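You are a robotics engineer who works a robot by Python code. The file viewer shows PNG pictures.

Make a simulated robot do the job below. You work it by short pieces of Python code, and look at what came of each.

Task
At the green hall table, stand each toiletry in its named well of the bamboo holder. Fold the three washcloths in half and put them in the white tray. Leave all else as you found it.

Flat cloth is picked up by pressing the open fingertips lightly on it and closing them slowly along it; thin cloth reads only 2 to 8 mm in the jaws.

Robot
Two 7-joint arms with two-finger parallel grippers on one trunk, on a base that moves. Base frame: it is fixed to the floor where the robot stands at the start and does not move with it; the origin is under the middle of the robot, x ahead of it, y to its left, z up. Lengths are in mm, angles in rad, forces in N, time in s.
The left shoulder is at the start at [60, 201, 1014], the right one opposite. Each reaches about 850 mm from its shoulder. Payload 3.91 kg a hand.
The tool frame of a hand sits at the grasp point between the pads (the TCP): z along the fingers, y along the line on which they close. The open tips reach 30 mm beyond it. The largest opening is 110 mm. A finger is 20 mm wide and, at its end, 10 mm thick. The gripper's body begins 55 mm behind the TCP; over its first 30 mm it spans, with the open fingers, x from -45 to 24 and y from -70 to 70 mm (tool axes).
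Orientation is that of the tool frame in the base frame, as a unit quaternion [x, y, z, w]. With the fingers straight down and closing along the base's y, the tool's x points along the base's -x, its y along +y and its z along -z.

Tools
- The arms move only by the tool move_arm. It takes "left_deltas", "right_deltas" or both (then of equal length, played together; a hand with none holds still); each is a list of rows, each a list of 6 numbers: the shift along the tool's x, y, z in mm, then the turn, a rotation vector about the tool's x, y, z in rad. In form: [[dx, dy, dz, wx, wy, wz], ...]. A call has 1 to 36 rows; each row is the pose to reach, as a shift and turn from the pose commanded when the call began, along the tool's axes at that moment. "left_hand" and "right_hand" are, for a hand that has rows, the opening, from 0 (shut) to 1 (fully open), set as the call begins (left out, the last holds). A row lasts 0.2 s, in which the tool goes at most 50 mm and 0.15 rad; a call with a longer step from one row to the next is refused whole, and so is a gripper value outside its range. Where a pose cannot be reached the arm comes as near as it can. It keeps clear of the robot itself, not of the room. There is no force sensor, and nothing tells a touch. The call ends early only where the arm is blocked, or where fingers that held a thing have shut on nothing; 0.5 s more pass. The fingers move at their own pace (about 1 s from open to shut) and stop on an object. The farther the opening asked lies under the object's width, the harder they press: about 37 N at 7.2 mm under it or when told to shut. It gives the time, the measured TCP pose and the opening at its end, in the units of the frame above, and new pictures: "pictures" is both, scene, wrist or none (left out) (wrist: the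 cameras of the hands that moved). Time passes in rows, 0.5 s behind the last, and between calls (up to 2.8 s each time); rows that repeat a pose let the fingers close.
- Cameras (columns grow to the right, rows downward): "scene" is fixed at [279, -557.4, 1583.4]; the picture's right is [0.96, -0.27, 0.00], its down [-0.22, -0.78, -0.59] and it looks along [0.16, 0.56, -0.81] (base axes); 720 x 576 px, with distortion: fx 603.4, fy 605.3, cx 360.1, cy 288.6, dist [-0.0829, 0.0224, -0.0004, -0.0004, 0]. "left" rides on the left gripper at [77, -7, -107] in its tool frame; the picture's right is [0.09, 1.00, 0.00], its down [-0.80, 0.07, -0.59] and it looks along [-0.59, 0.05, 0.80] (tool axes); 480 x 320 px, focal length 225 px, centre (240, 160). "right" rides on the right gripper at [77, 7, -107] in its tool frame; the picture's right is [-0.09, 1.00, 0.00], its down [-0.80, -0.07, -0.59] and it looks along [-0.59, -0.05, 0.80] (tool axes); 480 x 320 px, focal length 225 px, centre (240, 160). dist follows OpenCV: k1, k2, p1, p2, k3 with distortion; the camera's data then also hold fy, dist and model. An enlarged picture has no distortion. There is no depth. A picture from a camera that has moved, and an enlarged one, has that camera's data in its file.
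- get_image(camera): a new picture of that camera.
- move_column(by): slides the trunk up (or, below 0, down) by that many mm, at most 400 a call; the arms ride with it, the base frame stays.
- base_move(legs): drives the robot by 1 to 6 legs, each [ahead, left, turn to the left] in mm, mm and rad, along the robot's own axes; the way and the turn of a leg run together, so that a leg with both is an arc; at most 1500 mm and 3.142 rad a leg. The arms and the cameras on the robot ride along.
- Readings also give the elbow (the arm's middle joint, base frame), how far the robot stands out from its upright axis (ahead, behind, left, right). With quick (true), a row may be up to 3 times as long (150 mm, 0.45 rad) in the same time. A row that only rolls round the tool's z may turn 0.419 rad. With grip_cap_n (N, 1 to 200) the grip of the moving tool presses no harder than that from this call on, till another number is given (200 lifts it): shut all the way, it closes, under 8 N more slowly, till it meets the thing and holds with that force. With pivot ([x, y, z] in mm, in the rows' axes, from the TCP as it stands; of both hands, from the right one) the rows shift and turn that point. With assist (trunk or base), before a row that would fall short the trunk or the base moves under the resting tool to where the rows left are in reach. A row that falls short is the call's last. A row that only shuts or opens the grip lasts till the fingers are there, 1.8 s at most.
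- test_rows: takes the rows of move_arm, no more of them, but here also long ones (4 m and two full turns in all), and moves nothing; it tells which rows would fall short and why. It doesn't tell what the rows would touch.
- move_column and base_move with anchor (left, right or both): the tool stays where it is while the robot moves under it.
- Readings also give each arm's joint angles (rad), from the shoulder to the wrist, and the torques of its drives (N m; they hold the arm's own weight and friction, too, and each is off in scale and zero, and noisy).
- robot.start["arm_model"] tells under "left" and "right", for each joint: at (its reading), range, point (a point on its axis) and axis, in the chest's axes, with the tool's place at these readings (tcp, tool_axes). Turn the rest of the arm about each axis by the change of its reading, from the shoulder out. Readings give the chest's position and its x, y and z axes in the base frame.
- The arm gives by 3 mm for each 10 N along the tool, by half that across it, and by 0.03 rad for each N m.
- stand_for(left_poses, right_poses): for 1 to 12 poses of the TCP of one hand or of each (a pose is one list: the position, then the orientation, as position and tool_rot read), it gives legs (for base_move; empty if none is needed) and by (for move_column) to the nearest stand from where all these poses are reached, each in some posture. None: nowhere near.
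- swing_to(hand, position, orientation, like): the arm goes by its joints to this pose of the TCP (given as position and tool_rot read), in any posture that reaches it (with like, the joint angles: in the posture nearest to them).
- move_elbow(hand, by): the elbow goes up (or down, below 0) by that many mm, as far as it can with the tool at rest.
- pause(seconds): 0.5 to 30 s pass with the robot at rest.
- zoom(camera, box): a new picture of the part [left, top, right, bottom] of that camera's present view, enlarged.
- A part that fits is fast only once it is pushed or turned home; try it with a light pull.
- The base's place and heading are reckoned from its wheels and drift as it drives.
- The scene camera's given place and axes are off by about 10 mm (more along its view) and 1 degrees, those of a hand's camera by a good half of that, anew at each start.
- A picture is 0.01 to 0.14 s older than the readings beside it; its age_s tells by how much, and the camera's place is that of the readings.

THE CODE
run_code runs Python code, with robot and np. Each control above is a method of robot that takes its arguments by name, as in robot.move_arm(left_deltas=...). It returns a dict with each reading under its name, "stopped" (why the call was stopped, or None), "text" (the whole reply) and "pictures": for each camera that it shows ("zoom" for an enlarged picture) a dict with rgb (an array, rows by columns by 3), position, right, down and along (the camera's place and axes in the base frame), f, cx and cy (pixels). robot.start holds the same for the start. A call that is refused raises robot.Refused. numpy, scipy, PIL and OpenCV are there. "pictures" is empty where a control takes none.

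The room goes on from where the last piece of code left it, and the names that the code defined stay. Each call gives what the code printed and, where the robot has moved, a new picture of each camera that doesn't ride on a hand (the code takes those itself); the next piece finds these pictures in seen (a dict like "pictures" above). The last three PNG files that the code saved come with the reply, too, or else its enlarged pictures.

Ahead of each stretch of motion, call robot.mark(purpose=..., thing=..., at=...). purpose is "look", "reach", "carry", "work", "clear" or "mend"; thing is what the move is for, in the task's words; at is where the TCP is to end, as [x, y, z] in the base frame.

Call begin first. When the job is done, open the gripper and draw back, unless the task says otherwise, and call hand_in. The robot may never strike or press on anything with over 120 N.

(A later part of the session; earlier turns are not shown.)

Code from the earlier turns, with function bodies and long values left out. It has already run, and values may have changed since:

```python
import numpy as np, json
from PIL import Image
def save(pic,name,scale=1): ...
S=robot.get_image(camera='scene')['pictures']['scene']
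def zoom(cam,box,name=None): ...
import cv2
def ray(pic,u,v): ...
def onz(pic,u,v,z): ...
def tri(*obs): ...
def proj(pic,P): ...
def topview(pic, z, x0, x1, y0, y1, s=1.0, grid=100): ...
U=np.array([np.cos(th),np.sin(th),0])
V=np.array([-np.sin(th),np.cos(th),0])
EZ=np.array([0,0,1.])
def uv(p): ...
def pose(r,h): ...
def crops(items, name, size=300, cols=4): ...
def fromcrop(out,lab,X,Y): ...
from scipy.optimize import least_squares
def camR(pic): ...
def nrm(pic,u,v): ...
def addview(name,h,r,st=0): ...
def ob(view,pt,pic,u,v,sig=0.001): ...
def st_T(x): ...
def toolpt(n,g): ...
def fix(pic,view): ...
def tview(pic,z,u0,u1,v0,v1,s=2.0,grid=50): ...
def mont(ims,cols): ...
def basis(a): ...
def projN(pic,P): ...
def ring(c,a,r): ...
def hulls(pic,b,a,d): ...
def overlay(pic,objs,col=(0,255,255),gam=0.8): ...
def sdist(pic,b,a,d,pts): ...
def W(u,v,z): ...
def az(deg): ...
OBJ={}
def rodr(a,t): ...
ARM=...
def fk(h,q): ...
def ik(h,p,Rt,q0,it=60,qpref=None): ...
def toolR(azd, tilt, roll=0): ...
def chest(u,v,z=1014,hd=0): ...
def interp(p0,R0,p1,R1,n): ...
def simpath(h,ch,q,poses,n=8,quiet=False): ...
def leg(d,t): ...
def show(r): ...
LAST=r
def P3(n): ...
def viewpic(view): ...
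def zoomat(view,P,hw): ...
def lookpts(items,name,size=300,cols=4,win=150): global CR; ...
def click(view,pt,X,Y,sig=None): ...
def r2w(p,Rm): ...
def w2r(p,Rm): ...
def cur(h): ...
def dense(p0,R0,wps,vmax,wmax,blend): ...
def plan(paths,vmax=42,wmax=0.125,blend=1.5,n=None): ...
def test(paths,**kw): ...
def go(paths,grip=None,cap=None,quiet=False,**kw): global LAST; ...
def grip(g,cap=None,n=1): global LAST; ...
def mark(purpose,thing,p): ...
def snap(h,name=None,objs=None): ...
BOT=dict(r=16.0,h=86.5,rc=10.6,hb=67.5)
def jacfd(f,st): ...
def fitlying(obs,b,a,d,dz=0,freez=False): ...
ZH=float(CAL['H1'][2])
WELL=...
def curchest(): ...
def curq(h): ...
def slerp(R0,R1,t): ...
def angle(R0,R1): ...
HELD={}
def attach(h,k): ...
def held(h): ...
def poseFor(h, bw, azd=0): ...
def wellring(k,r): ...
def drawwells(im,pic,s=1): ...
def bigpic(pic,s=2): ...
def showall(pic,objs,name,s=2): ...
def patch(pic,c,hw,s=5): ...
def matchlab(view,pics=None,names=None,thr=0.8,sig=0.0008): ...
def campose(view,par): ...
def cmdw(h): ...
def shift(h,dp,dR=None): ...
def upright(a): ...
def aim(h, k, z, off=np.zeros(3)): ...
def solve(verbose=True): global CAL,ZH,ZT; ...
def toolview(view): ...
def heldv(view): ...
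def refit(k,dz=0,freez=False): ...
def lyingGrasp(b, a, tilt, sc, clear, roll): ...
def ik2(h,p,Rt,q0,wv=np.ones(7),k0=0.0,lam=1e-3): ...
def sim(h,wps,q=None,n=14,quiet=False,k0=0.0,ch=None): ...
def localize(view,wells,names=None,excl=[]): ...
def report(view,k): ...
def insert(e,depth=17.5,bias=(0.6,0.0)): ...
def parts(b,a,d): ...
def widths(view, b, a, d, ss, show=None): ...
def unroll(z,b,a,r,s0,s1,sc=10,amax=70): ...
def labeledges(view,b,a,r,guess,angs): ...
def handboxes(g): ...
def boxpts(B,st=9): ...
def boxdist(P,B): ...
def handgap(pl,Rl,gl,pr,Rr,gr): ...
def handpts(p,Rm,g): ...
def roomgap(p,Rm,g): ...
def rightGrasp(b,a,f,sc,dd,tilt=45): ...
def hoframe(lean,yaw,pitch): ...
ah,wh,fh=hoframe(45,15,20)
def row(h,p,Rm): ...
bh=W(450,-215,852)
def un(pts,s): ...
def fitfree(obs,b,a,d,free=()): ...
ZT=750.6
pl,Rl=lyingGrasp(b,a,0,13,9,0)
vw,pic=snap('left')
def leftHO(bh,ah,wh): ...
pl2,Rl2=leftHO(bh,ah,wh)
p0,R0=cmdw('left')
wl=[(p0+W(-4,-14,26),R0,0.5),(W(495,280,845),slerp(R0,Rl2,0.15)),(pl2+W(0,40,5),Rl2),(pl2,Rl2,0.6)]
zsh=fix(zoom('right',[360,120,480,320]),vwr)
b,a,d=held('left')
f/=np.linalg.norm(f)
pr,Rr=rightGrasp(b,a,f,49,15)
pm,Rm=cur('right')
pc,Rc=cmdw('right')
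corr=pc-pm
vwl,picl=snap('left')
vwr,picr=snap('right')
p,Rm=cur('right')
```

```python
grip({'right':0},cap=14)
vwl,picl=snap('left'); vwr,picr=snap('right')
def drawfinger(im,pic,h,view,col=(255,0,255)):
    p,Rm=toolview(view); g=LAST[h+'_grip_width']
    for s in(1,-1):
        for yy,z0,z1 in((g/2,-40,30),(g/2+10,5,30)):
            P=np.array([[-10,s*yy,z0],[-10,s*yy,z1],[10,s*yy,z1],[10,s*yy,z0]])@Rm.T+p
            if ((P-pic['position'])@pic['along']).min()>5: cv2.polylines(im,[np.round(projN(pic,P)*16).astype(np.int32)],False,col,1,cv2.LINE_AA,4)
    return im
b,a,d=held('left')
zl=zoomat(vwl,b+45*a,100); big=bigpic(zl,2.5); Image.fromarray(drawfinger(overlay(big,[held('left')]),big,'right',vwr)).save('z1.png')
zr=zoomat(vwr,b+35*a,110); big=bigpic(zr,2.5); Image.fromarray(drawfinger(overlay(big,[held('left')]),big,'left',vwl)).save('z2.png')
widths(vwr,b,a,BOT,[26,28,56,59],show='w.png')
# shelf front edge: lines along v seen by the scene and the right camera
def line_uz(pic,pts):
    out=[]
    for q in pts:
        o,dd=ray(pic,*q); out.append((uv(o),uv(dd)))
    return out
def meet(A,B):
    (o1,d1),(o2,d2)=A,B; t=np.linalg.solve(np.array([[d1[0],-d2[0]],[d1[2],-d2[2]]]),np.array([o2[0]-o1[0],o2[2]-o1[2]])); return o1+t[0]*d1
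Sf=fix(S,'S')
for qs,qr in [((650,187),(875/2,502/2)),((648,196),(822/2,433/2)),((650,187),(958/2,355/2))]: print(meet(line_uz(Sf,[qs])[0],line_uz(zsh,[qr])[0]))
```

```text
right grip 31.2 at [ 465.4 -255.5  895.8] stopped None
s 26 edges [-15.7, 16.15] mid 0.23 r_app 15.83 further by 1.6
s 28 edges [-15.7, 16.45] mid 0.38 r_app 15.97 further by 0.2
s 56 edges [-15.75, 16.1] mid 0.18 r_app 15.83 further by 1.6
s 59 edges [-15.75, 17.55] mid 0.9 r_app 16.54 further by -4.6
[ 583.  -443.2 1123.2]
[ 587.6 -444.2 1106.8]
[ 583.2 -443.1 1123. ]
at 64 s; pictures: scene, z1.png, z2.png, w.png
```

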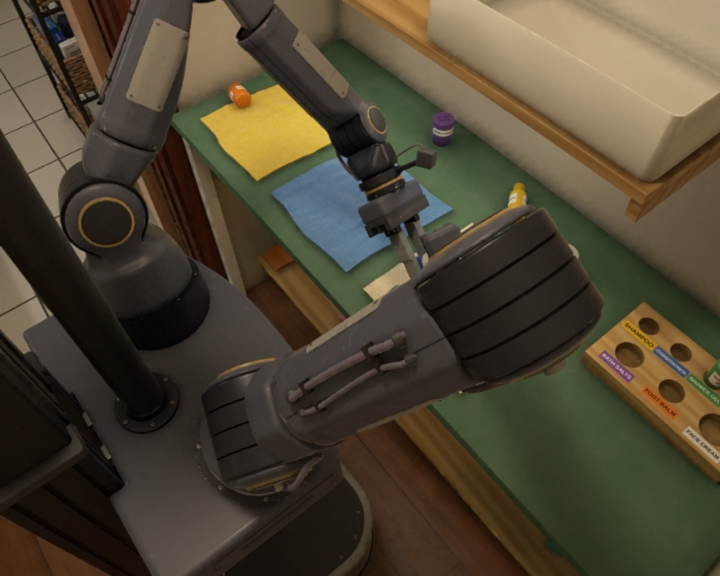

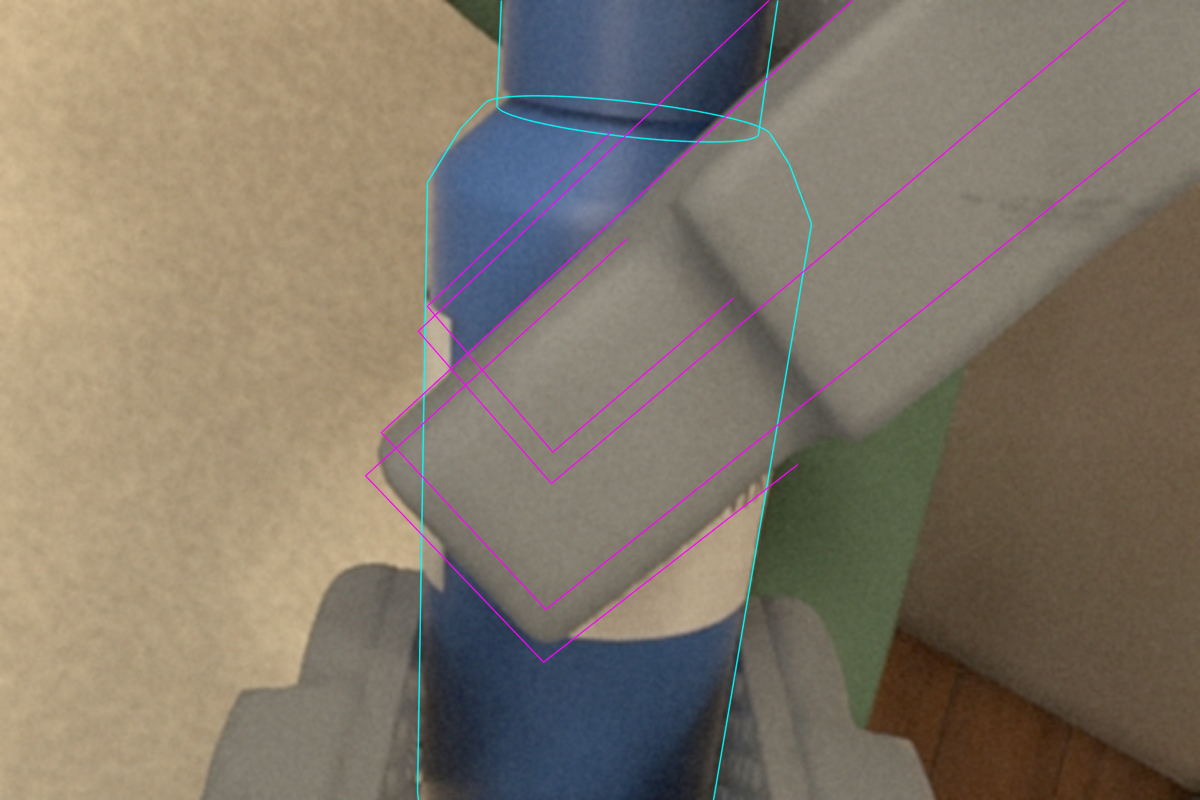

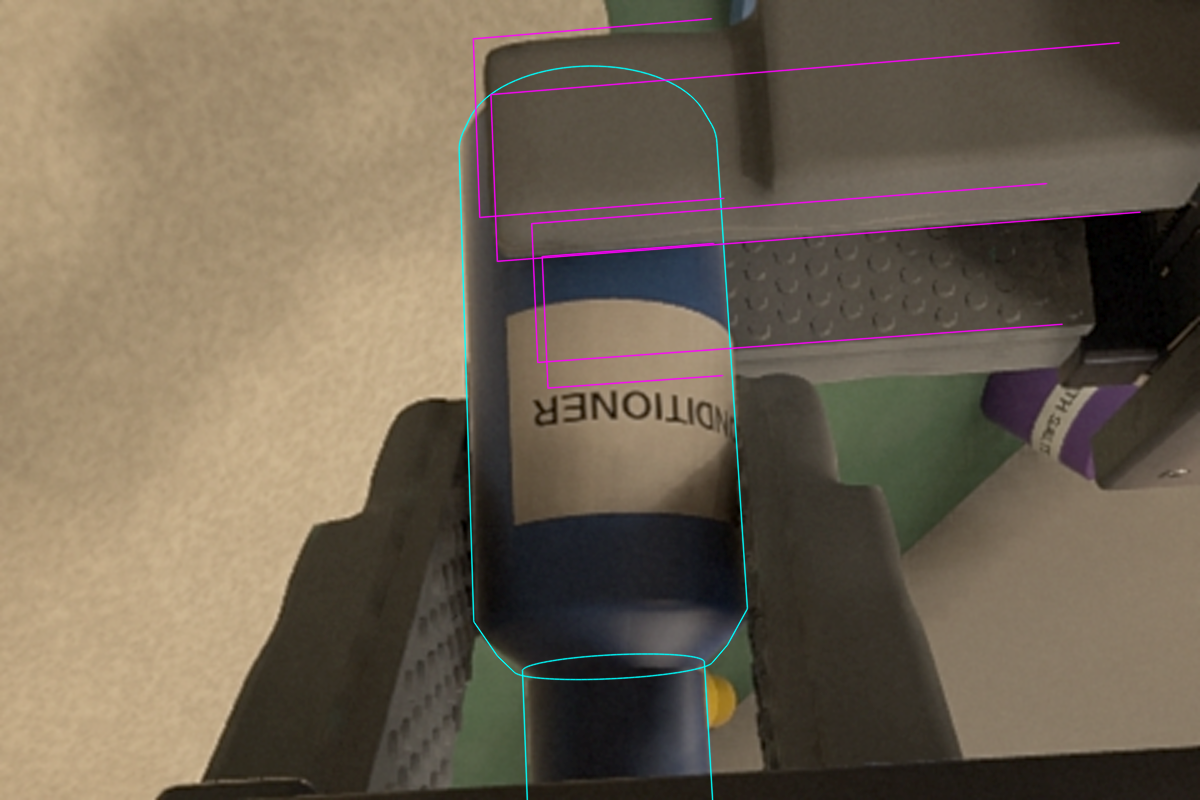

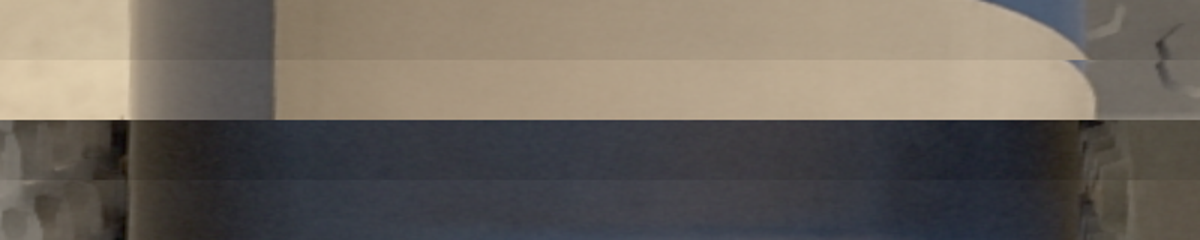

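```python
OBJ['blue']=held('left'); attach('right','blue')
SHELF=np.array([[581,840],[-447,600],[1086,1215]],float)
def segpts(a,b,n=12): return a+(b-a)*np.linspace(0,1,n)[:,None]
UVM=np.stack([U,V,EZ])
def cyl_dist(P,b,a,d):
    s=(P-b)@a; rad=np.linalg.norm(P-b-np.outer(s,a),axis=1); return np.hypot(np.maximum(0,rad-d['r']),np.maximum(0,np.maximum(-s,s-d['h']))).min()
def check(paths,g,objs=(),q0=None,**kw):
    rows,ends,poses=plan(paths,**kw); c,Rc=curchest(); n=len(next(iter(rows.values()))); Q={h:curq(h) for h in('left','right')}; mn={}; state={}
    def upd(k,v,i):
        if k not in mn or v<mn[k][0]: mn[k]=(round(float(v),2 if k.endswith('mg') else None),i)
    for i in range(n):
        for h in('left','right'):
            p,Rm=r2w(*poses[h][i]) if h in poses else cmdw(h)
            Q[h],e,P=ik2(h,Rc.T@(p-c),Rc.T@Rm,Q[h]); P=c+P@Rc.T; state[h]=(p,Rm,P)
            if h not in poses: continue
            H=boxpts(handboxes(g[h]),14)@Rm.T+p; Hu=H@UVM.T; A=np.vstack([segpts(P[1],P[3]),segpts(P[3],P[5])])@UVM.T; k=h[0]+'.'
            upd(k+'ikerr',-e,i); upd(k+'mg',np.minimum(Q[h]-ARM[h]['rng'][:,0],ARM[h]['rng'][:,1]-Q[h]).min(),i)
            upd(k+'table',Hu[:,2].min()-ZT,i); upd(k+'shelf',boxdist(Hu,[SHELF]),i); upd(k+'armshelf',boxdist(A,[SHELF])-58,i); upd(k+'armz',A[:,2].min()-70-ZT,i)
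            upd(k+'walls',min(505-Hu[:,1].max(),Hu[:,1].min()+784,835-Hu[:,0].max(),505-A[:,1].max()-70,A[:,1].min()+784-70),i)
            for o in objs: upd(k+o,cyl_dist(H,*OBJ[o]),i)
        (pl_,Rl_,Pl),(pr_,Rr_,Pr)=state['left'],state['right']
        upd('hands',handgap(pl_,Rl_,g['left'],pr_,Rr_,g['right']),i)
        Al=np.vstack([segpts(Pl[1],Pl[3]),segpts(Pl[3],Pl[5])]);Ar=np.vstack([segpts(Pr[1],Pr[3]),segpts(Pr[3],Pr[5])]); upd('arms',np.linalg.norm(Al[:,None]-Ar[None],axis=2).min()-130,i)
    print(n,'rows',mn)
    for h in poses: print(h,'end q',Q[h].round(2).tolist(),'elb',uv(state[h][2][3]))
OBJ['yellow']=fitlying(refit('yellow'),*OBJ['yellow'][:2],BOT)
def standing(k,free=('r','h')):
    b,a,d=OBJ[k]; obs=refit(k)
    def mk(x): return W(x[0],x[1],ZT),EZ,dict(r=x[2],h=x[3])
    f=lambda x: np.concatenate([sdist(pic,*mk(x),pts) for pic,pts in obs])
    s=least_squares(f,[b@U,b@V,d['r'],d['h']],jac=jacfd(f,[.05]*4)); print(k,s.x.round(2).tolist()); return mk(s.x)
OBJ['purple']=standing('purple'); OBJ['cream']=standing('cream')
b,a,d=OBJ['yellow']; py,Ry=lyingGrasp(b,a,-30,11,3.5,0); print(uv(py),uv(Ry[:,2]).round(2),uv(Ry[:,0]).round(2))
p0,R0=cmdw('left'); p1,R1_=cmdw('right')
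ph,Rq=poseFor('right',W(*WELL['blue'],ZH+6)+W(0.3,0.8,0))
wl=[(p0-50*R0[:,2],R0,0.6),(W(560,-175,850),slerp(R0,Ry,0.75)),(py-45*Ry[:,2]+W(-25,0,0),Ry),(py-45*Ry[:,2],Ry,0.5)]
wr=[(p1+35*ah,R1_,0.4),(ph+W(-110,0,30),Rq),(ph+W(-12,0,8),Rq,0.6),(ph,Rq,0.3)]
check({'left':wl,'right':wr},{'left':58,'right':32},objs=['yellow','cream','green'])
```

```text
in hand [35.   0.  49.7] [-0.705, 0.0, -0.71]
fit [717.15, -200.63, 38.36, 0.02, 0.0] rms 1.6
purple [773.38, 60.23, 22.04, 57.99]
cream [700.13, -322.94, 24.76, 48.16]
[ 717.4 -200.4  785.1] [ 0.4  0.3 -0.9] [0.7 0.5 0.5]
21 rows {'l.ikerr': (-417, 19), 'l.mg': (0.02, 16), 'l.table': (42, 19), 'l.shelf': (0, 17), 'l.armshelf': (64, 20), 'l.armz': (193, 0), 'l.walls': (86, 20), 'l.yellow': (28, 19), 'l.cream': (49, 19), 'l.green': (287, 20), 'r.ikerr': (0, 20), 'r.mg': (0.44, 0), 'r.table': (69, 20), 'r.shelf': (62, 19), 'r.armshelf': (85, 20), 'r.armz': (173, 20), 'r.walls': (111, 20), 'r.yellow': (249, 0), 'r.cream': (161, 8), 'r.green': (14, 20), 'hands': (26, 0), 'arms': (17, 18)}
left end q [-1.39, 1.54, -1.28, 1.44, 1.51, 0.54, 2.98] elb [ 163.9 -265.9 1138.1]
right end q [0.43, 0.78, -0.0, 1.43, 0.67, 0.11, -1.2] elb [ 324.  -533.2 1204.9]
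at 64 s; pictures: none, as the robot has not moved
```

```python
py,Ry=lyingGrasp(b,a,-30,11,3.5,180); print(uv(py),uv(Ry[:,2]).round(2),uv(Ry[:,0]).round(2),angle(R0,Ry))
wl=[(p0-50*R0[:,2],R0,0.6),(W(560,-185,848),slerp(R0,Ry,0.75)),(py-42*Ry[:,2]+W(-25,0,0),Ry),(py-42*Ry[:,2],Ry,0.5)]
check({'left':wl,'right':wr},{'left':58,'right':32},objs=['yellow','cream','green'])
test({'left':wl+[(py,Ry)],'right':wr});
```

```text
[ 717.4 -200.4  785.1] [ 0.4  0.3 -0.9] [-0.7 -0.5 -0.5] 107.10834829769897
20 rows {'l.ikerr': (0, 19), 'l.mg': (0.58, 19), 'l.table': (40, 19), 'l.shelf': (0, 5), 'l.armshelf': (-5, 10), 'l.armz': (178, 18), 'l.walls': (88, 19), 'l.yellow': (26, 19), 'l.cream': (49, 18), 'l.green': (287, 19), 'r.ikerr': (0, 19), 'r.mg': (0.44, 0), 'r.table': (69, 19), 'r.shelf': (62, 18), 'r.armshelf': (85, 19), 'r.armz': (173, 19), 'r.walls': (111, 19), 'r.yellow': (249, 0), 'r.cream': (161, 7), 'r.green': (14, 19), 'hands': (26, 0), 'arms': (164, 18)}
left end q [-0.68, 1.48, -0.48, 0.71, -0.35, 1.03, 1.4] elb [ 363.4 -144.6 1116. ]
right end q [0.42, 0.78, -0.0, 1.43, 0.67, 0.11, -1.2] elb [ 324.  -533.1 1205. ]
21 rows: every row is in reach
at 64 s; pictures: scene
```

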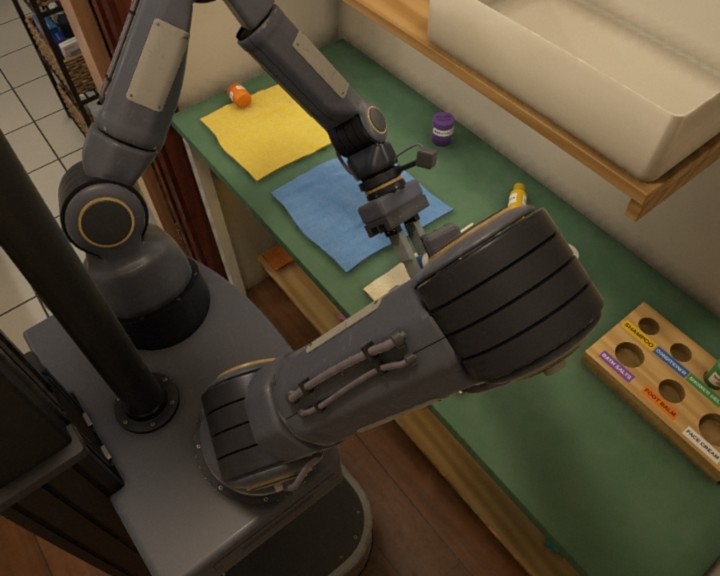

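```python
wl=[(p0-45*R0[:,2]+W(-12,0,0),R0,0.7),(W(445,-160,865),slerp(R0,Ry,0.55)),(W(520,-195,828),Ry),(py-40*Ry[:,2]+W(-25,0,0),Ry),(py-40*Ry[:,2],Ry,0.6)]
check({'left':wl,'right':wr},{'left':58,'right':32},objs=['yellow','cream','green'])
```

```text
23 rows {'l.ikerr': (0, 22), 'l.mg': (0.58, 22), 'l.table': (38, 21), 'l.shelf': (8, 19), 'l.armshelf': (6, 22), 'l.armz': (177, 22), 'l.walls': (87, 22), 'l.yellow': (24, 21), 'l.cream': (49, 21), 'l.green': (287, 22), 'r.ikerr': (0, 22), 'r.mg': (0.44, 0), 'r.table': (69, 22), 'r.shelf': (62, 21), 'r.armshelf': (85, 22), 'r.armz': (173, 22), 'r.walls': (111, 22), 'r.yellow': (249, 0), 'r.cream': (161, 9), 'r.green': (14, 22), 'hands': (25, 0), 'arms': (159, 17)}
left end q [-0.68, 1.48, -0.47, 0.7, -0.37, 1.03, 1.41] elb [ 365.  -143.1 1114.8]
right end q [0.43, 0.78, -0.0, 1.43, 0.67, 0.11, -1.2] elb [ 324.  -533.3 1204.9]
at 64 s; pictures: none, as the robot has not moved
```

```python
py,Ry=lyingGrasp(b,a,-40,10,3.5,180); print(uv(py))
wl=[(p0-45*R0[:,2]+W(-12,0,0),R0,0.7),(W(450,-160,868),slerp(R0,Ry,0.55)),(W(530,-200,832),Ry),(py-45*Ry[:,2]+W(-25,0,0),Ry),(py-45*Ry[:,2],Ry,0.6)]
check({'left':wl,'right':wr},{'left':58,'right':32},objs=['yellow','cream','green'])
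mark('clear','conditioner',wl[0][0])
grip({'left':58}); del HELD['left']
mark('carry','conditioner',ph-23*EZ)
go({'left':wl,'right':wr})
vw,pic=snap('right')
localize(vw,['blue','yellow','orange','purple'],excl=[held('right'),OBJ['green']])
e,a=report(vw,'blue'); b=heldv(vw)[0]
widths(vw,b,a,BOT,[5,9,13,17,21,56,59],show='w.png')
showall(zoomat(vw,b+20*EZ,110),[heldv(vw),OBJ['green']],'z1.png',2.5)
vwl,picl=snap('left'); showall(zoomat(vwl,OBJ['yellow'][0]+30*OBJ['yellow'][1],90),[OBJ['yellow']],'l.png');
```

```text
[ 713.9 -203.2  783.5]
24 rows {'l.ikerr': (0, 23), 'l.mg': (0.55, 23), 'l.table': (38, 23), 'l.shelf': (29, 21), 'l.armshelf': (36, 23), 'l.armz': (154, 22), 'l.walls': (98, 23), 'l.yellow': (29, 22), 'l.cream': (38, 22), 'l.green': (270, 23), 'r.ikerr': (0, 23), 'r.mg': (0.44, 0), 'r.table': (69, 23), 'r.shelf': (62, 22), 'r.armshelf': (85, 23), 'r.armz': (173, 23), 'r.walls': (111, 23), 'r.yellow': (249, 0), 'r.cream': (160, 9), 'r.green': (14, 23), 'hands': (25, 0), 'arms': (115, 18)}
left end q [-0.79, 1.51, -0.58, 0.81, -0.45, 0.95, 1.57] elb [ 339.5 -175.3 1114.1]
right end q [0.43, 0.78, -0.0, 1.43, 0.67, 0.11, -1.19] elb [ 324.  -533.3 1204.9]
left grip 57.6 at [ 456.9 -208.6  875.5] stopped None
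left 24 rows; at [ 691.1 -222.2  818.8] err [-0.1 -1.   0.8] ang 0.004 grip 57.6 q [-0.81, 1.51, -0.61, 0.83, -0.42, 0.94, 1.57] elb [ 334.4 -181.5 1117. ] chestz 1013.5
right 24 rows; at [ 695.8 -564.8  848.3] err [ 0.1 -0.7  0.3] ang 0.004 grip 30.8 q [0.44, 0.77, 0.02, 1.44, 0.57, 0.1, -1.12] elb [ 318.1 -539.4 1206. ] chestz 1013.5
R23 [('sh0', 0.0, -0.3, 0.97), ('sh1', -0.1, -0.2, 0.97), ('sh2', -0.2, -0.0, 0.97), ('co0', -0.3, -0.1, 0.91), ('co1', -0.4, 0.1, 0.96), ('co2', -0.5, 0.2, 0.97), ('sg0', -0.5, 0.3, 0.97), ('sg1', -0.7, 0.5, 0.96), ('sg2', -0.7, 0.6, 0.97)]
edges 94 labels 9 corr [-0.2 -0.1  0.5] [-1.2 -1.2 -2.3] rms 0.35
bottom rel. well [0.1 0.4 6.8] axis [0.0, -0.003, 1.0]
s 5 edges [-15.25, 15.15] mid -0.05 r_app 15.11 further by 8.3
s 9 edges [-15.7, 15.65] mid -0.02 r_app 15.58 further by 3.8
s 13 edges [-15.7, 15.7] mid 0.0 r_app 15.6 further by 3.6
s 17 edges [-15.4, 15.7] mid 0.15 r_app 15.46 further by 5.0
s 21 edges [-15.45, 15.7] mid 0.13 r_app 15.48 further by 4.7
s 56 edges [-15.8, 15.2] mid -0.3 r_app 15.41 further by 5.4
s 59 edges [-15.8, 16.0] mid 0.1 r_app 15.8 further by 1.8
at 71 s; pictures: scene, w.png, z1.png, l.png
```

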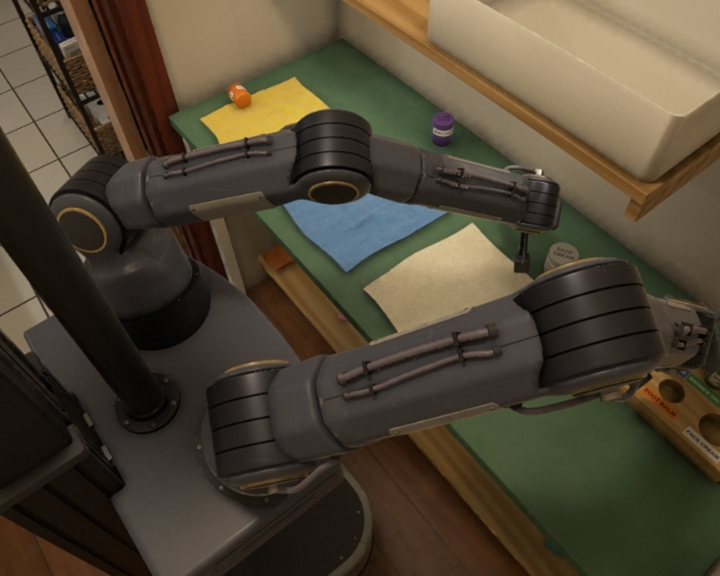

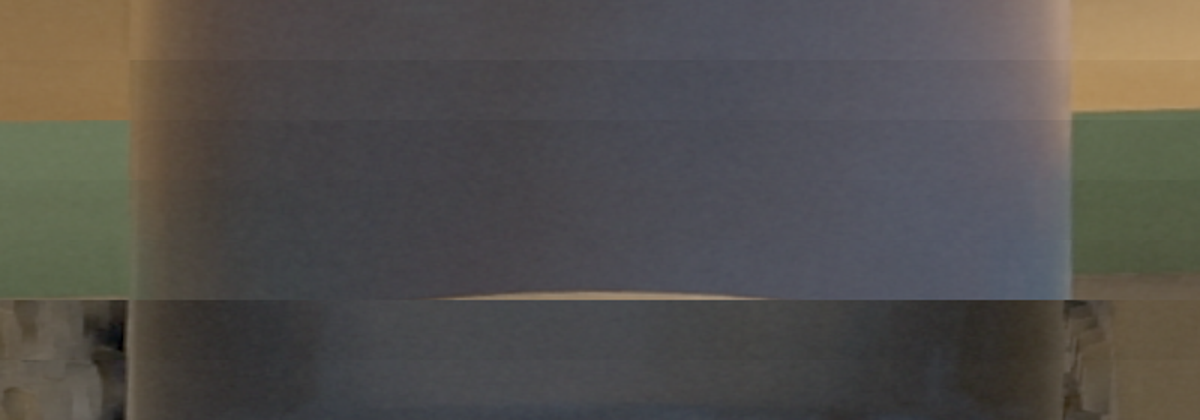

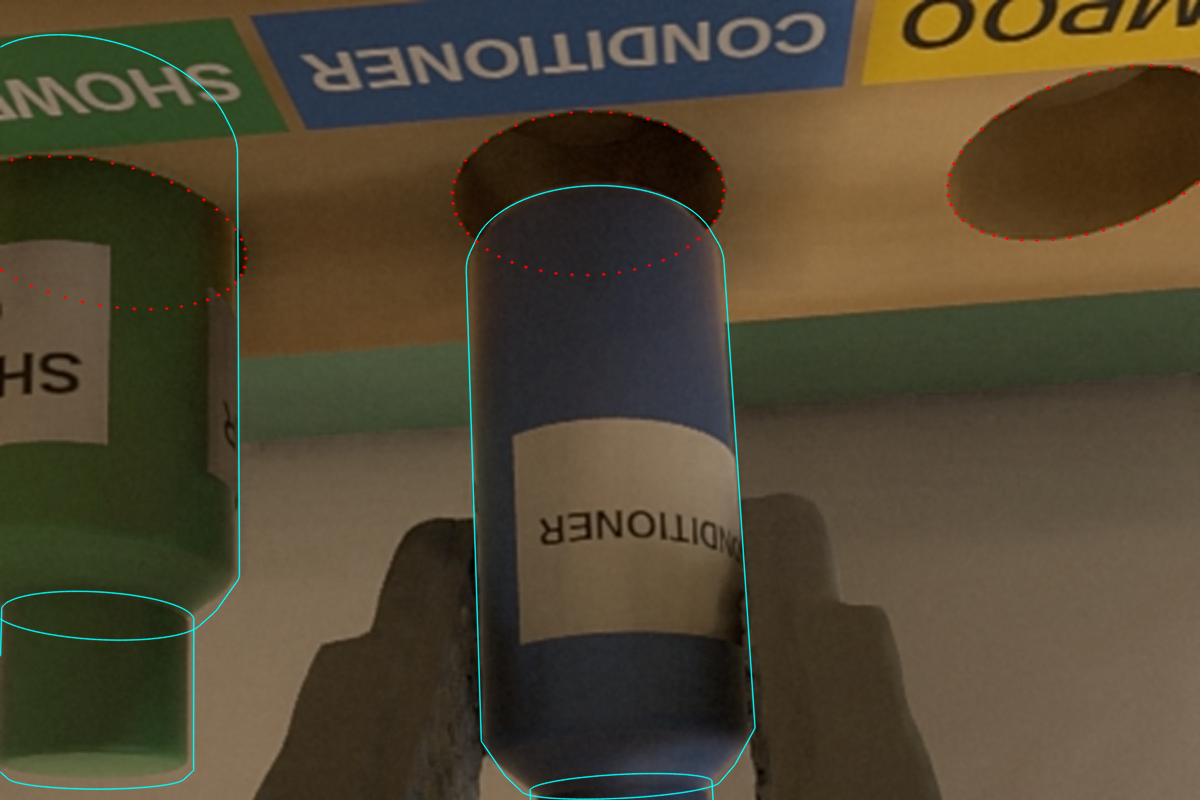

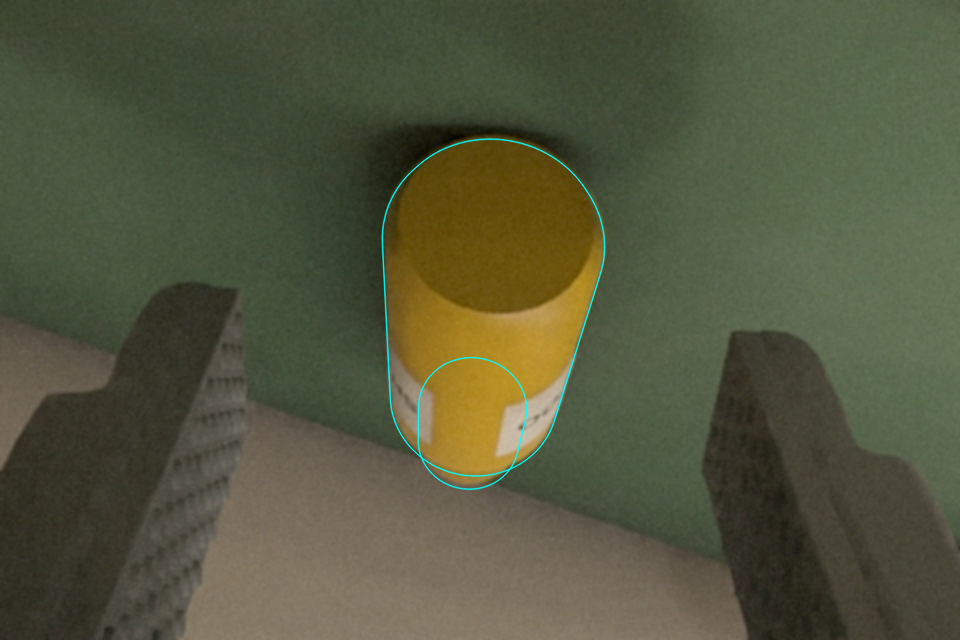

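```python
def insert(k,e,bias=(-0.8,0.0),depth=17.7):
    dxy=W(bias[0]-e[0],bias[1]-e[1],0); z0=cur('right')[0][2]-cmdw('right')[0][2]
    go({'right':[shift('right',dxy-EZ*max(e[2]-3.5,0)),shift('right',dxy-EZ*(e[2]+3.2))]},vmax=5,blend=1)
    dz=cur('right')[0][2]-cmdw('right')[0][2]-z0; print('resist',round(dz,1))
    if dz>1.3: return False
    go({'right':[shift('right',-EZ*(depth-3.2))]},vmax=7,blend=1)
    dz=cur('right')[0][2]-cmdw('right')[0][2]-z0; print('resist',round(dz,1)); return dz<3.0
ok=insert('blue',e); print(ok)
vw,pic=snap('right')
localize(vw,['blue','yellow','orange','purple'],excl=[held('right'),OBJ['green']])
e,a=report(vw,'blue'); showall(zoomat(vw,heldv(vw)[0]+30*EZ,110),[heldv(vw),OBJ['green']],'z1.png',2);
```

```text
right 3 rows; at [ 695.  -565.6  838.3] err [ 0.1 -1.   0.3] ang 0.003 grip 30.8 q [0.48, 0.79, 0.06, 1.44, 0.56, 0.08, -1.13] elb [ 319.5 -546.5 1199. ] chestz 1013.5
resist 0.0
right 4 rows; at [ 695.1 -565.5  824.1] err [ 0.2 -1.   0.6] ang 0.003 grip 30.8 q [0.51, 0.83, 0.1, 1.44, 0.55, 0.05, -1.15] elb [ 321.9 -553.9 1188. ] chestz 1013.5
resist 0.3
True
R25 [('sh0', 1.2, -0.5, 0.97), ('sh1', 1.1, -0.5, 0.97), ('sh2', 1.0, -0.5, 0.89), ('co0', 1.0, -0.7, 0.95), ('co1', 0.9, -0.6, 0.94), ('co2', 0.9, -0.6, 0.96), ('sg0', 0.8, -0.6, 0.97), ('sg1', 0.7, -0.6, 0.94), ('sg2', 0.6, -0.4, 0.93)]
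edges 128 labels 9 corr [-1.1  0.2  0.1] [-0.9  2.5 -1. ] rms 0.46
bottom rel. well [ -1.4   0.2 -17.8] axis [0.002, -0.003, 1.0]
at 74 s; pictures: scene, z1.png
```

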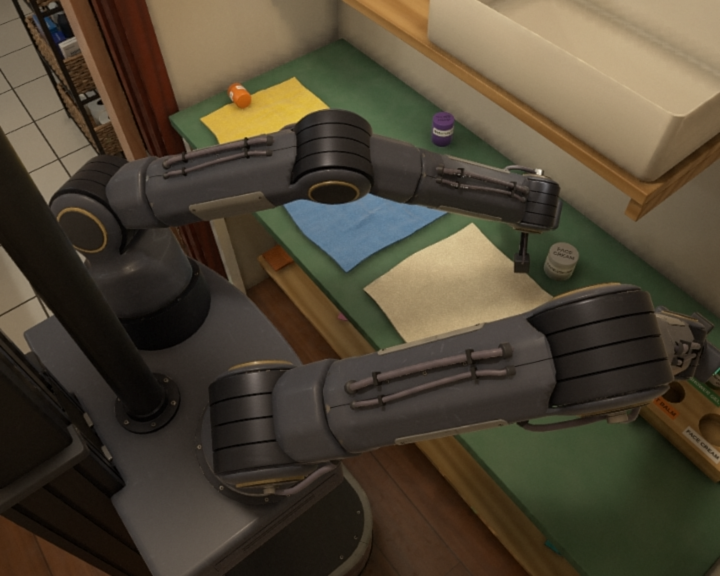

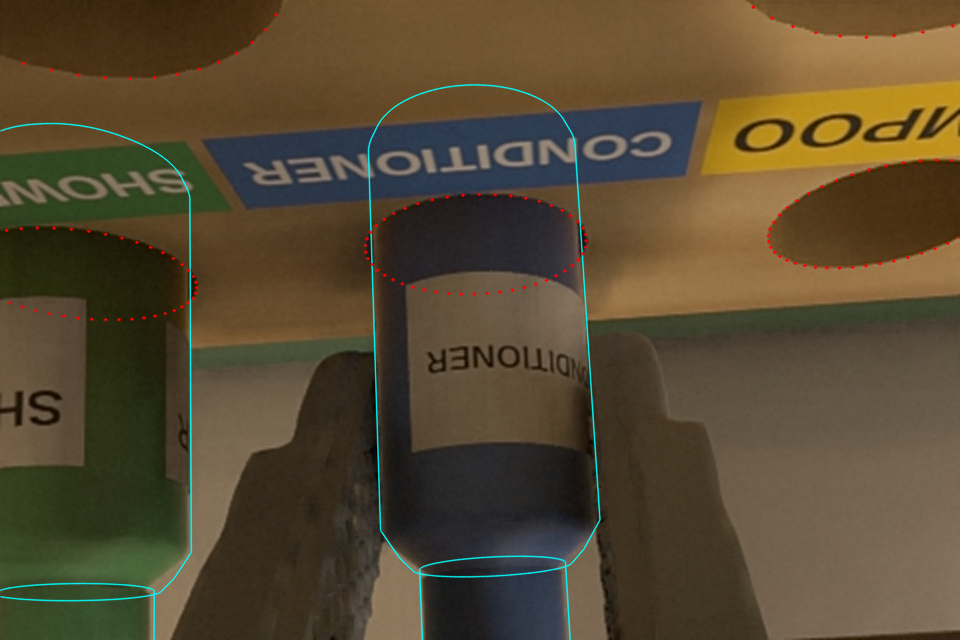

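```python
p1,R1_=cmdw('right')
mark('clear','conditioner',p1-75*R1_[:,2])
grip({'right':44}); del HELD['right']; OBJ['blue']=(W(*WELL['blue'],ZH-18),EZ,BOT)
mark('reach','shampoo',py)
go({'right':[(p1-75*R1_[:,2],R1_)],'left':[(py,Ry)]},vmax=18)
grip({'left':0},cap=16)
attach('left','yellow')
vwl,picl=snap('left'); showall(zoomat(vwl,OBJ['yellow'][0]+20*OBJ['yellow'][1],90),[held('left')],'l.png')
p0,R0=cmdw('left'); p1,R1_=cmdw('right')
for cfg in [(45,15,20),(55,15,20),(55,0,20),(60,10,30)]:
    ah,wh,fh=hoframe(*cfg); bh=W(455,-210,880)
    pl2,Rl2=leftHO(bh,ah,wh); pr,Rr=rightGrasp(bh,ah,fh,49,15)
    wl=[(p0+W(-12,-6,28),R0,0.6),(W(560,-185,835),slerp(R0,Rl2,0.15)),(pl2+W(0,30,0),Rl2),(pl2,Rl2,0.6)]
    wr=[(p1+W(-60,20,20),R1_,0.3),(pr-85*Rr[:,2],Rr)]
    print(cfg,angle(R0,Rl2),uv(Rl2[:,2]).round(2)); check({'left':wl,'right':wr},{'left':32,'right':62},objs=['cream','blue'])
    print('gap',handgap(pl2,Rl2,58,pr,Rr,58))
```

```text
right grip 43.8 at [ 694.9 -565.6  823.9] stopped None
right 6 rows; at [ 642.2 -565.4  877.2] err [ 0.2 -0.9  0.5] ang 0.004 grip 43.8 q [0.55, 0.61, 0.13, 1.65, 0.54, 0.06, -1.14] elb [ 268.8 -551.9 1240. ] chestz 1013.5
left 6 rows; at [ 713.9 -204.2  783.9] err [ 0.  -1.   0.4] ang 0.001 grip 57.6 q [-0.72, 1.59, -0.61, 0.72, -0.42, 0.92, 1.55] elb [ 354.6 -171.3 1084. ] chestz 1013.5
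left grip 30.4 at [ 713.3 -204.5  783.7] stopped None
in hand [ 6.8  0.  16.6] [-0.766, 0.0, 0.643]
(45, 15, 20) 112.53680348231023 [ 0.2 -1.  -0.1]
21 rows {'l.ikerr': (0, 20), 'l.mg': (0.04, 16), 'l.table': (11, 0), 'l.shelf': (29, 2), 'l.armshelf': (41, 1), 'l.armz': (84, 20), 'l.walls': (87, 0), 'l.cream': (23, 0), 'l.blue': (215, 0), 'r.ikerr': (0, 20), 'r.mg': (0.45, 20), 'r.table': (98, 0), 'r.shelf': (72, 0), 'r.armshelf': (100, 0), 'r.armz': (193, 20), 'r.walls': (150, 0), 'r.cream': (185, 10), 'r.blue': (34, 0), 'hands': (82, 20), 'arms': (13, 11)}
left end q [-0.76, 1.31, -0.89, 2.09, -0.95, -1.9, 0.69] elb [ 339.7 -138.1 1173.6]
right end q [0.1, 0.08, 0.02, 2.2, 0.66, 0.61, -0.46] elb [ 135.2 -480.6 1328.4]
gap 35.968885946599144
(55, 15, 20) 111.95148044723916 [ 0.2 -1.  -0.2]
21 rows {'l.ikerr': (0, 20), 'l.mg': (0.08, 18), 'l.table': (11, 0), 'l.shelf': (28, 2), 'l.armshelf': (41, 1), 'l.armz': (119, 19), 'l.walls': (87, 0), 'l.cream': (23, 0), 'l.blue': (215, 0), 'r.ikerr': (0, 20), 'r.mg': (0.43, 20), 'r.table': (98, 0), 'r.shelf': (72, 0), 'r.armshelf': (100, 0), 'r.armz': (193, 20), 'r.walls': (150, 0), 'r.cream': (185, 10), 'r.blue': (34, 0), 'hands': (82, 20), 'arms': (58, 10)}
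left end q [-0.91, 1.36, -1.09, 2.08, -0.99, -1.89, 0.86] elb [ 306.9 -178.9 1168.1]
right end q [0.4, 0.14, 0.17, 2.22, 0.88, 0.69, -0.68] elb [ 151.7 -494.7 1320.7]
gap 35.9688859465991
(55, 0, 20) 125.7345244548577 [-0.1 -1.  -0.2]
23 rows {'l.ikerr': (0, 22), 'l.mg': (0.06, 19), 'l.table': (11, 0), 'l.shelf': (28, 2), 'l.armshelf': (41, 1), 'l.armz': (119, 21), 'l.walls': (87, 0), 'l.cream': (23, 0), 'l.blue': (215, 0), 'r.ikerr': (0, 22), 'r.mg': (0.21, 22), 'r.table': (98, 0), 'r.shelf': (72, 0), 'r.armshelf': (100, 0), 'r.armz': (193, 22), 'r.walls': (150, 0), 'r.cream': (187, 0), 'r.blue': (34, 0), 'hands': (82, 22), 'arms': (102, 9)}
left end q [-0.8, 1.33, -1.06, 1.88, -1.26, -1.91, 0.82] elb [ 331.9 -151.2 1169.7]
right end q [0.55, -0.01, 0.38, 2.44, 1.22, 0.46, -0.77] elb [ 104.9 -477.3 1331. ]
gap 35.968885946599116
(60, 10, 30) 115.2418036667579 [-0.  -1.  -0.3]
22 rows {'l.ikerr': (0, 21), 'l.mg': (0.28, 19), 'l.table': (11, 0), 'l.shelf': (28, 2), 'l.armshelf': (40, 1), 'l.armz': (127, 0), 'l.walls': (87, 0), 'l.cream': (23, 0), 'l.blue': (215, 0), 'r.ikerr': (0, 21), 'r.mg': (0.47, 21), 'r.table': (98, 0), 'r.shelf': (72, 0), 'r.armshelf': (100, 0), 'r.armz': (193, 21), 'r.walls': (150, 0), 'r.cream': (185, 10), 'r.blue': (34, 0), 'hands': (82, 21), 'arms': (136, 9)}
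left end q [-0.77, 1.19, -0.95, 1.95, -1.31, -1.7, 0.99] elb [ 327.5 -120.3 1206.9]
right end q [0.16, 0.15, -0.07, 2.19, 0.82, 0.72, -0.38] elb [ 158.  -484.5 1324. ]
gap 35.96888594659907
at 79 s; pictures: scene, l.png
```

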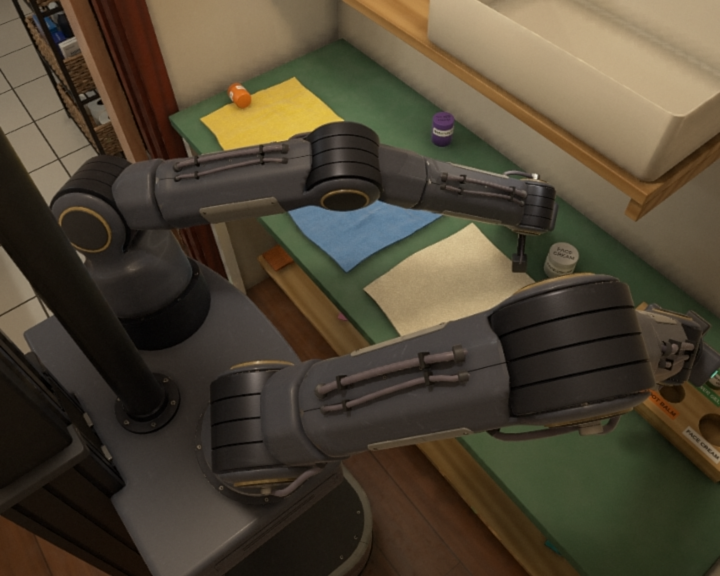

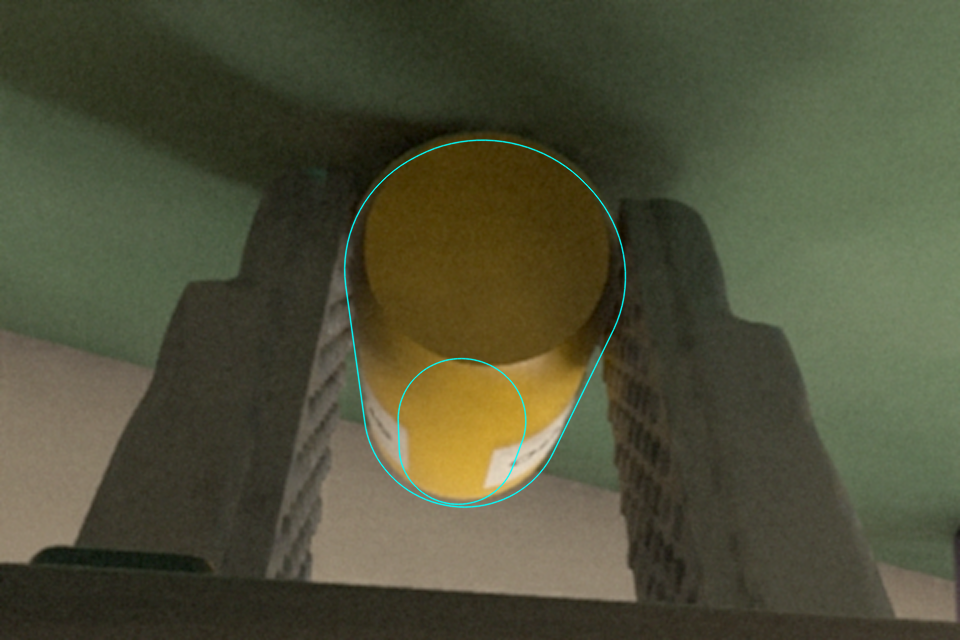

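```python
def searchHO(pre,sc=49,dd=15,top=12,poss=[(470,-220,875),(490,-290,860)]):
    qL0=sim('left',pre,quiet=True,n=5)[-1][0]; R0=pre[-1][1]; R1_=cmdw('right')[1]; Rq=toolR(0,45); res=[]
    for lean in (50,65,80):
      for yaw in (10,25,40,55):
        for pitch in (0,20,40):
          for pos in poss:
            ah,wh,fh=hoframe(lean,yaw,pitch); bh=W(*pos); pl2,Rl2=leftHO(bh,ah,wh); pr,Rr=rightGrasp(bh,ah,fh,sc,dd)
            oR=sim('right',[(pr-75*Rr[:,2],Rr),(pr,Rr)],n=5,quiet=True)
            if max(o[1] for o in oR)>3 or min(o[2] for o in oR)<0.3: continue
            oL=sim('left',[(pl2,Rl2)],q=qL0,n=8,quiet=True)[-1]
            if oL[1]>3 or oL[2]<0.4: continue
            res.append([round(angle(R0,Rl2)+2*angle(Rq,Rr)),lean,yaw,pitch,pos,round(float(oL[2]),2),round(float(min(o[2] for o in oR)),2),uv(oL[3][3]).round().tolist(),uv(oR[1][3][3]).round().tolist(),round(float(oL[0][5]),2),round(float(oR[1][0][5]),2)])
    for r_ in sorted(res)[:top]: print(r_)
searchHO([(p0+W(-12,-6,28),R0),(W(580,-200,835),R0)],top=16)
```

```text
[230, 65, 55, 40, (490, -290, 860), 0.51, 0.37, [171.0, -267.0, 1134.0], [362.0, -437.0, 1221.0], -1.34, 1.42]
[231, 65, 40, 20, (490, -290, 860), 0.48, 0.69, [177.0, -270.0, 1124.0], [313.0, -521.0, 1228.0], -1.42, 1.11]
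[234, 65, 40, 40, (470, -220, 875), 0.41, 0.7, [280.0, -178.0, 1200.0], [323.0, -426.0, 1264.0], -1.6, 1.11]
[234, 65, 40, 40, (490, -290, 860), 0.56, 0.57, [253.0, -213.0, 1179.0], [336.0, -454.0, 1242.0], -1.45, 1.24]
[238, 65, 25, 20, (490, -290, 860), 0.48, 0.78, [243.0, -230.0, 1158.0], [278.0, -539.0, 1244.0], -1.53, 0.87]
[245, 65, 25, 40, (470, -220, 875), 0.49, 0.79, [322.0, -107.0, 1223.0], [294.0, -442.0, 1282.0], -1.51, 0.9]
[245, 65, 25, 40, (490, -290, 860), 0.6, 0.78, [313.0, -143.0, 1203.0], [308.0, -468.0, 1263.0], -1.41, 1.04]
[249, 80, 55, 40, (470, -220, 875), 0.47, 0.46, [264.0, -116.0, 1266.0], [361.0, -433.0, 1224.0], -1.13, 1.35]
[249, 80, 55, 40, (490, -290, 860), 0.64, 0.32, [257.0, -153.0, 1243.0], [371.0, -461.0, 1198.0], -1.01, 1.48]
[250, 65, 10, 20, (490, -290, 860), 0.46, 0.56, [294.0, -182.0, 1179.0], [243.0, -558.0, 1252.0], -1.55, 0.62]
[250, 80, 55, 20, (470, -220, 875), 0.43, 0.52, [188.0, -183.0, 1252.0], [358.0, -494.0, 1196.0], -0.99, 1.29]
[250, 80, 55, 20, (490, -290, 860), 0.62, 0.35, [181.0, -207.0, 1230.0], [361.0, -518.0, 1171.0], -0.84, 1.46]
[256, 80, 40, 20, (470, -220, 875), 0.53, 0.76, [239.0, -133.0, 1269.0], [325.0, -523.0, 1214.0], -1.05, 1.06]
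[256, 80, 40, 20, (490, -290, 860), 0.7, 0.59, [238.0, -160.0, 1249.0], [326.0, -544.0, 1193.0], -0.92, 1.22]
[257, 80, 40, 40, (470, -220, 875), 0.62, 0.68, [306.0, -39.0, 1271.0], [332.0, -456.0, 1246.0], -1.04, 1.13]
[257, 80, 40, 40, (490, -290, 860), 0.78, 0.54, [316.0, -71.0, 1250.0], [342.0, -482.0, 1223.0], -0.93, 1.28]
at 79 s; pictures: none, as the robot has not moved
```

```python
ah,wh,fh=hoframe(65,25,35); bh=W(465,-275,860)
pl2,Rl2=leftHO(bh,ah,wh); pr,Rr=rightGrasp(bh,ah,fh,49,15)
wl=[(p0+W(-12,-6,28),R0,0.6),(W(570,-200,835),slerp(R0,Rl2,0.2)),(pl2+W(5,30,0),Rl2),(pl2,Rl2,0.6)]
wr=[(p1+W(-130,20,30),R1_,0.3),(pr-80*Rr[:,2],Rr)]
print(angle(R0,Rl2),uv(Rl2[:,2]).round(2),uv(Rr[:,2]).round(2)); check({'left':wl,'right':wr},{'left':32,'right':62},objs=['cream','blue'])
print('gap',handgap(pl2,Rl2,58,pr,Rr,58)); test({'left':wl,'right':wr});
```

```text
102.14000681856386 [ 0.2 -0.9 -0.3] [ 0.1  0.8 -0.7]
22 rows {'l.ikerr': (0, 21), 'l.mg': (0.48, 0), 'l.table': (9, 0), 'l.shelf': (27, 3), 'l.armshelf': (42, 2), 'l.armz': (121, 20), 'l.walls': (86, 0), 'l.cream': (22, 0), 'l.blue': (215, 0), 'r.ikerr': (0, 21), 'r.mg': (0.56, 11), 'r.table': (99, 0), 'r.shelf': (47, 21), 'r.armshelf': (89, 21), 'r.armz': (193, 21), 'r.walls': (146, 18), 'r.cream': (188, 0), 'r.blue': (36, 0), 'hands': (78, 21), 'arms': (149, 6)}
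left end q [-0.92, 1.22, -0.83, 1.98, -1.02, -1.44, 1.16] elb [ 296.6 -153.6 1209.8]
right end q [0.45, 0.43, 0.08, 1.8, 0.55, 1.07, -0.35] elb [ 233.4 -524.  1281. ]
gap 35.96888594659922
22 rows: every row is in reach
at 79 s; pictures: scene
```

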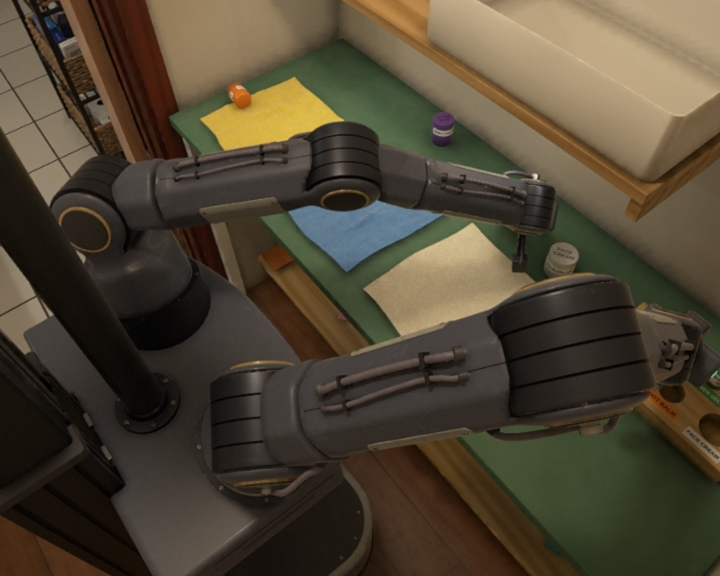

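```python
mark('carry','shampoo',pl2)
go({'left':wl,'right':wr},grip={'right':64})
vwl,picl=snap('left'); vwr,picr=snap('right')
b,a,d=held('left')
zr=zoomat(vwr,b+40*a,80); big=bigpic(zr,2.5); Image.fromarray(drawfinger(overlay(big,[held('left')]),big,'left',vwl)).save('z2.png')
widths(vwr,b,a,BOT,[26,56,59],show='w.png');
```

```text
left 22 rows; at [ 466.  -262.   871.4] err [-0.7 -1.2  0.6] ang 0.003 grip 30.4 q [-0.92, 1.2, -0.81, 1.98, -1.03, -1.42, 1.15] elb [ 294.7 -151.4 1214. ] chestz 1013.6
right 22 rows; at [ 485.  -383.   938.5] err [-0.1 -1.2 -0.2] ang 0.004 grip 63.8 q [0.52, 0.43, 0.17, 1.81, 0.51, 1.05, -0.32] elb [ 225.6 -533.5 1278.9] chestz 1013.6
s 26 edges [-16.65, 14.9] mid -0.87 r_app 15.73 further by 3.5
s 56 edges [-16.9, 14.8] mid -1.05 r_app 15.8 further by 2.5
s 59 edges [-16.9, 14.8] mid -1.05 r_app 15.8 further by 2.5
at 84 s; pictures: scene, z2.png, w.png
```

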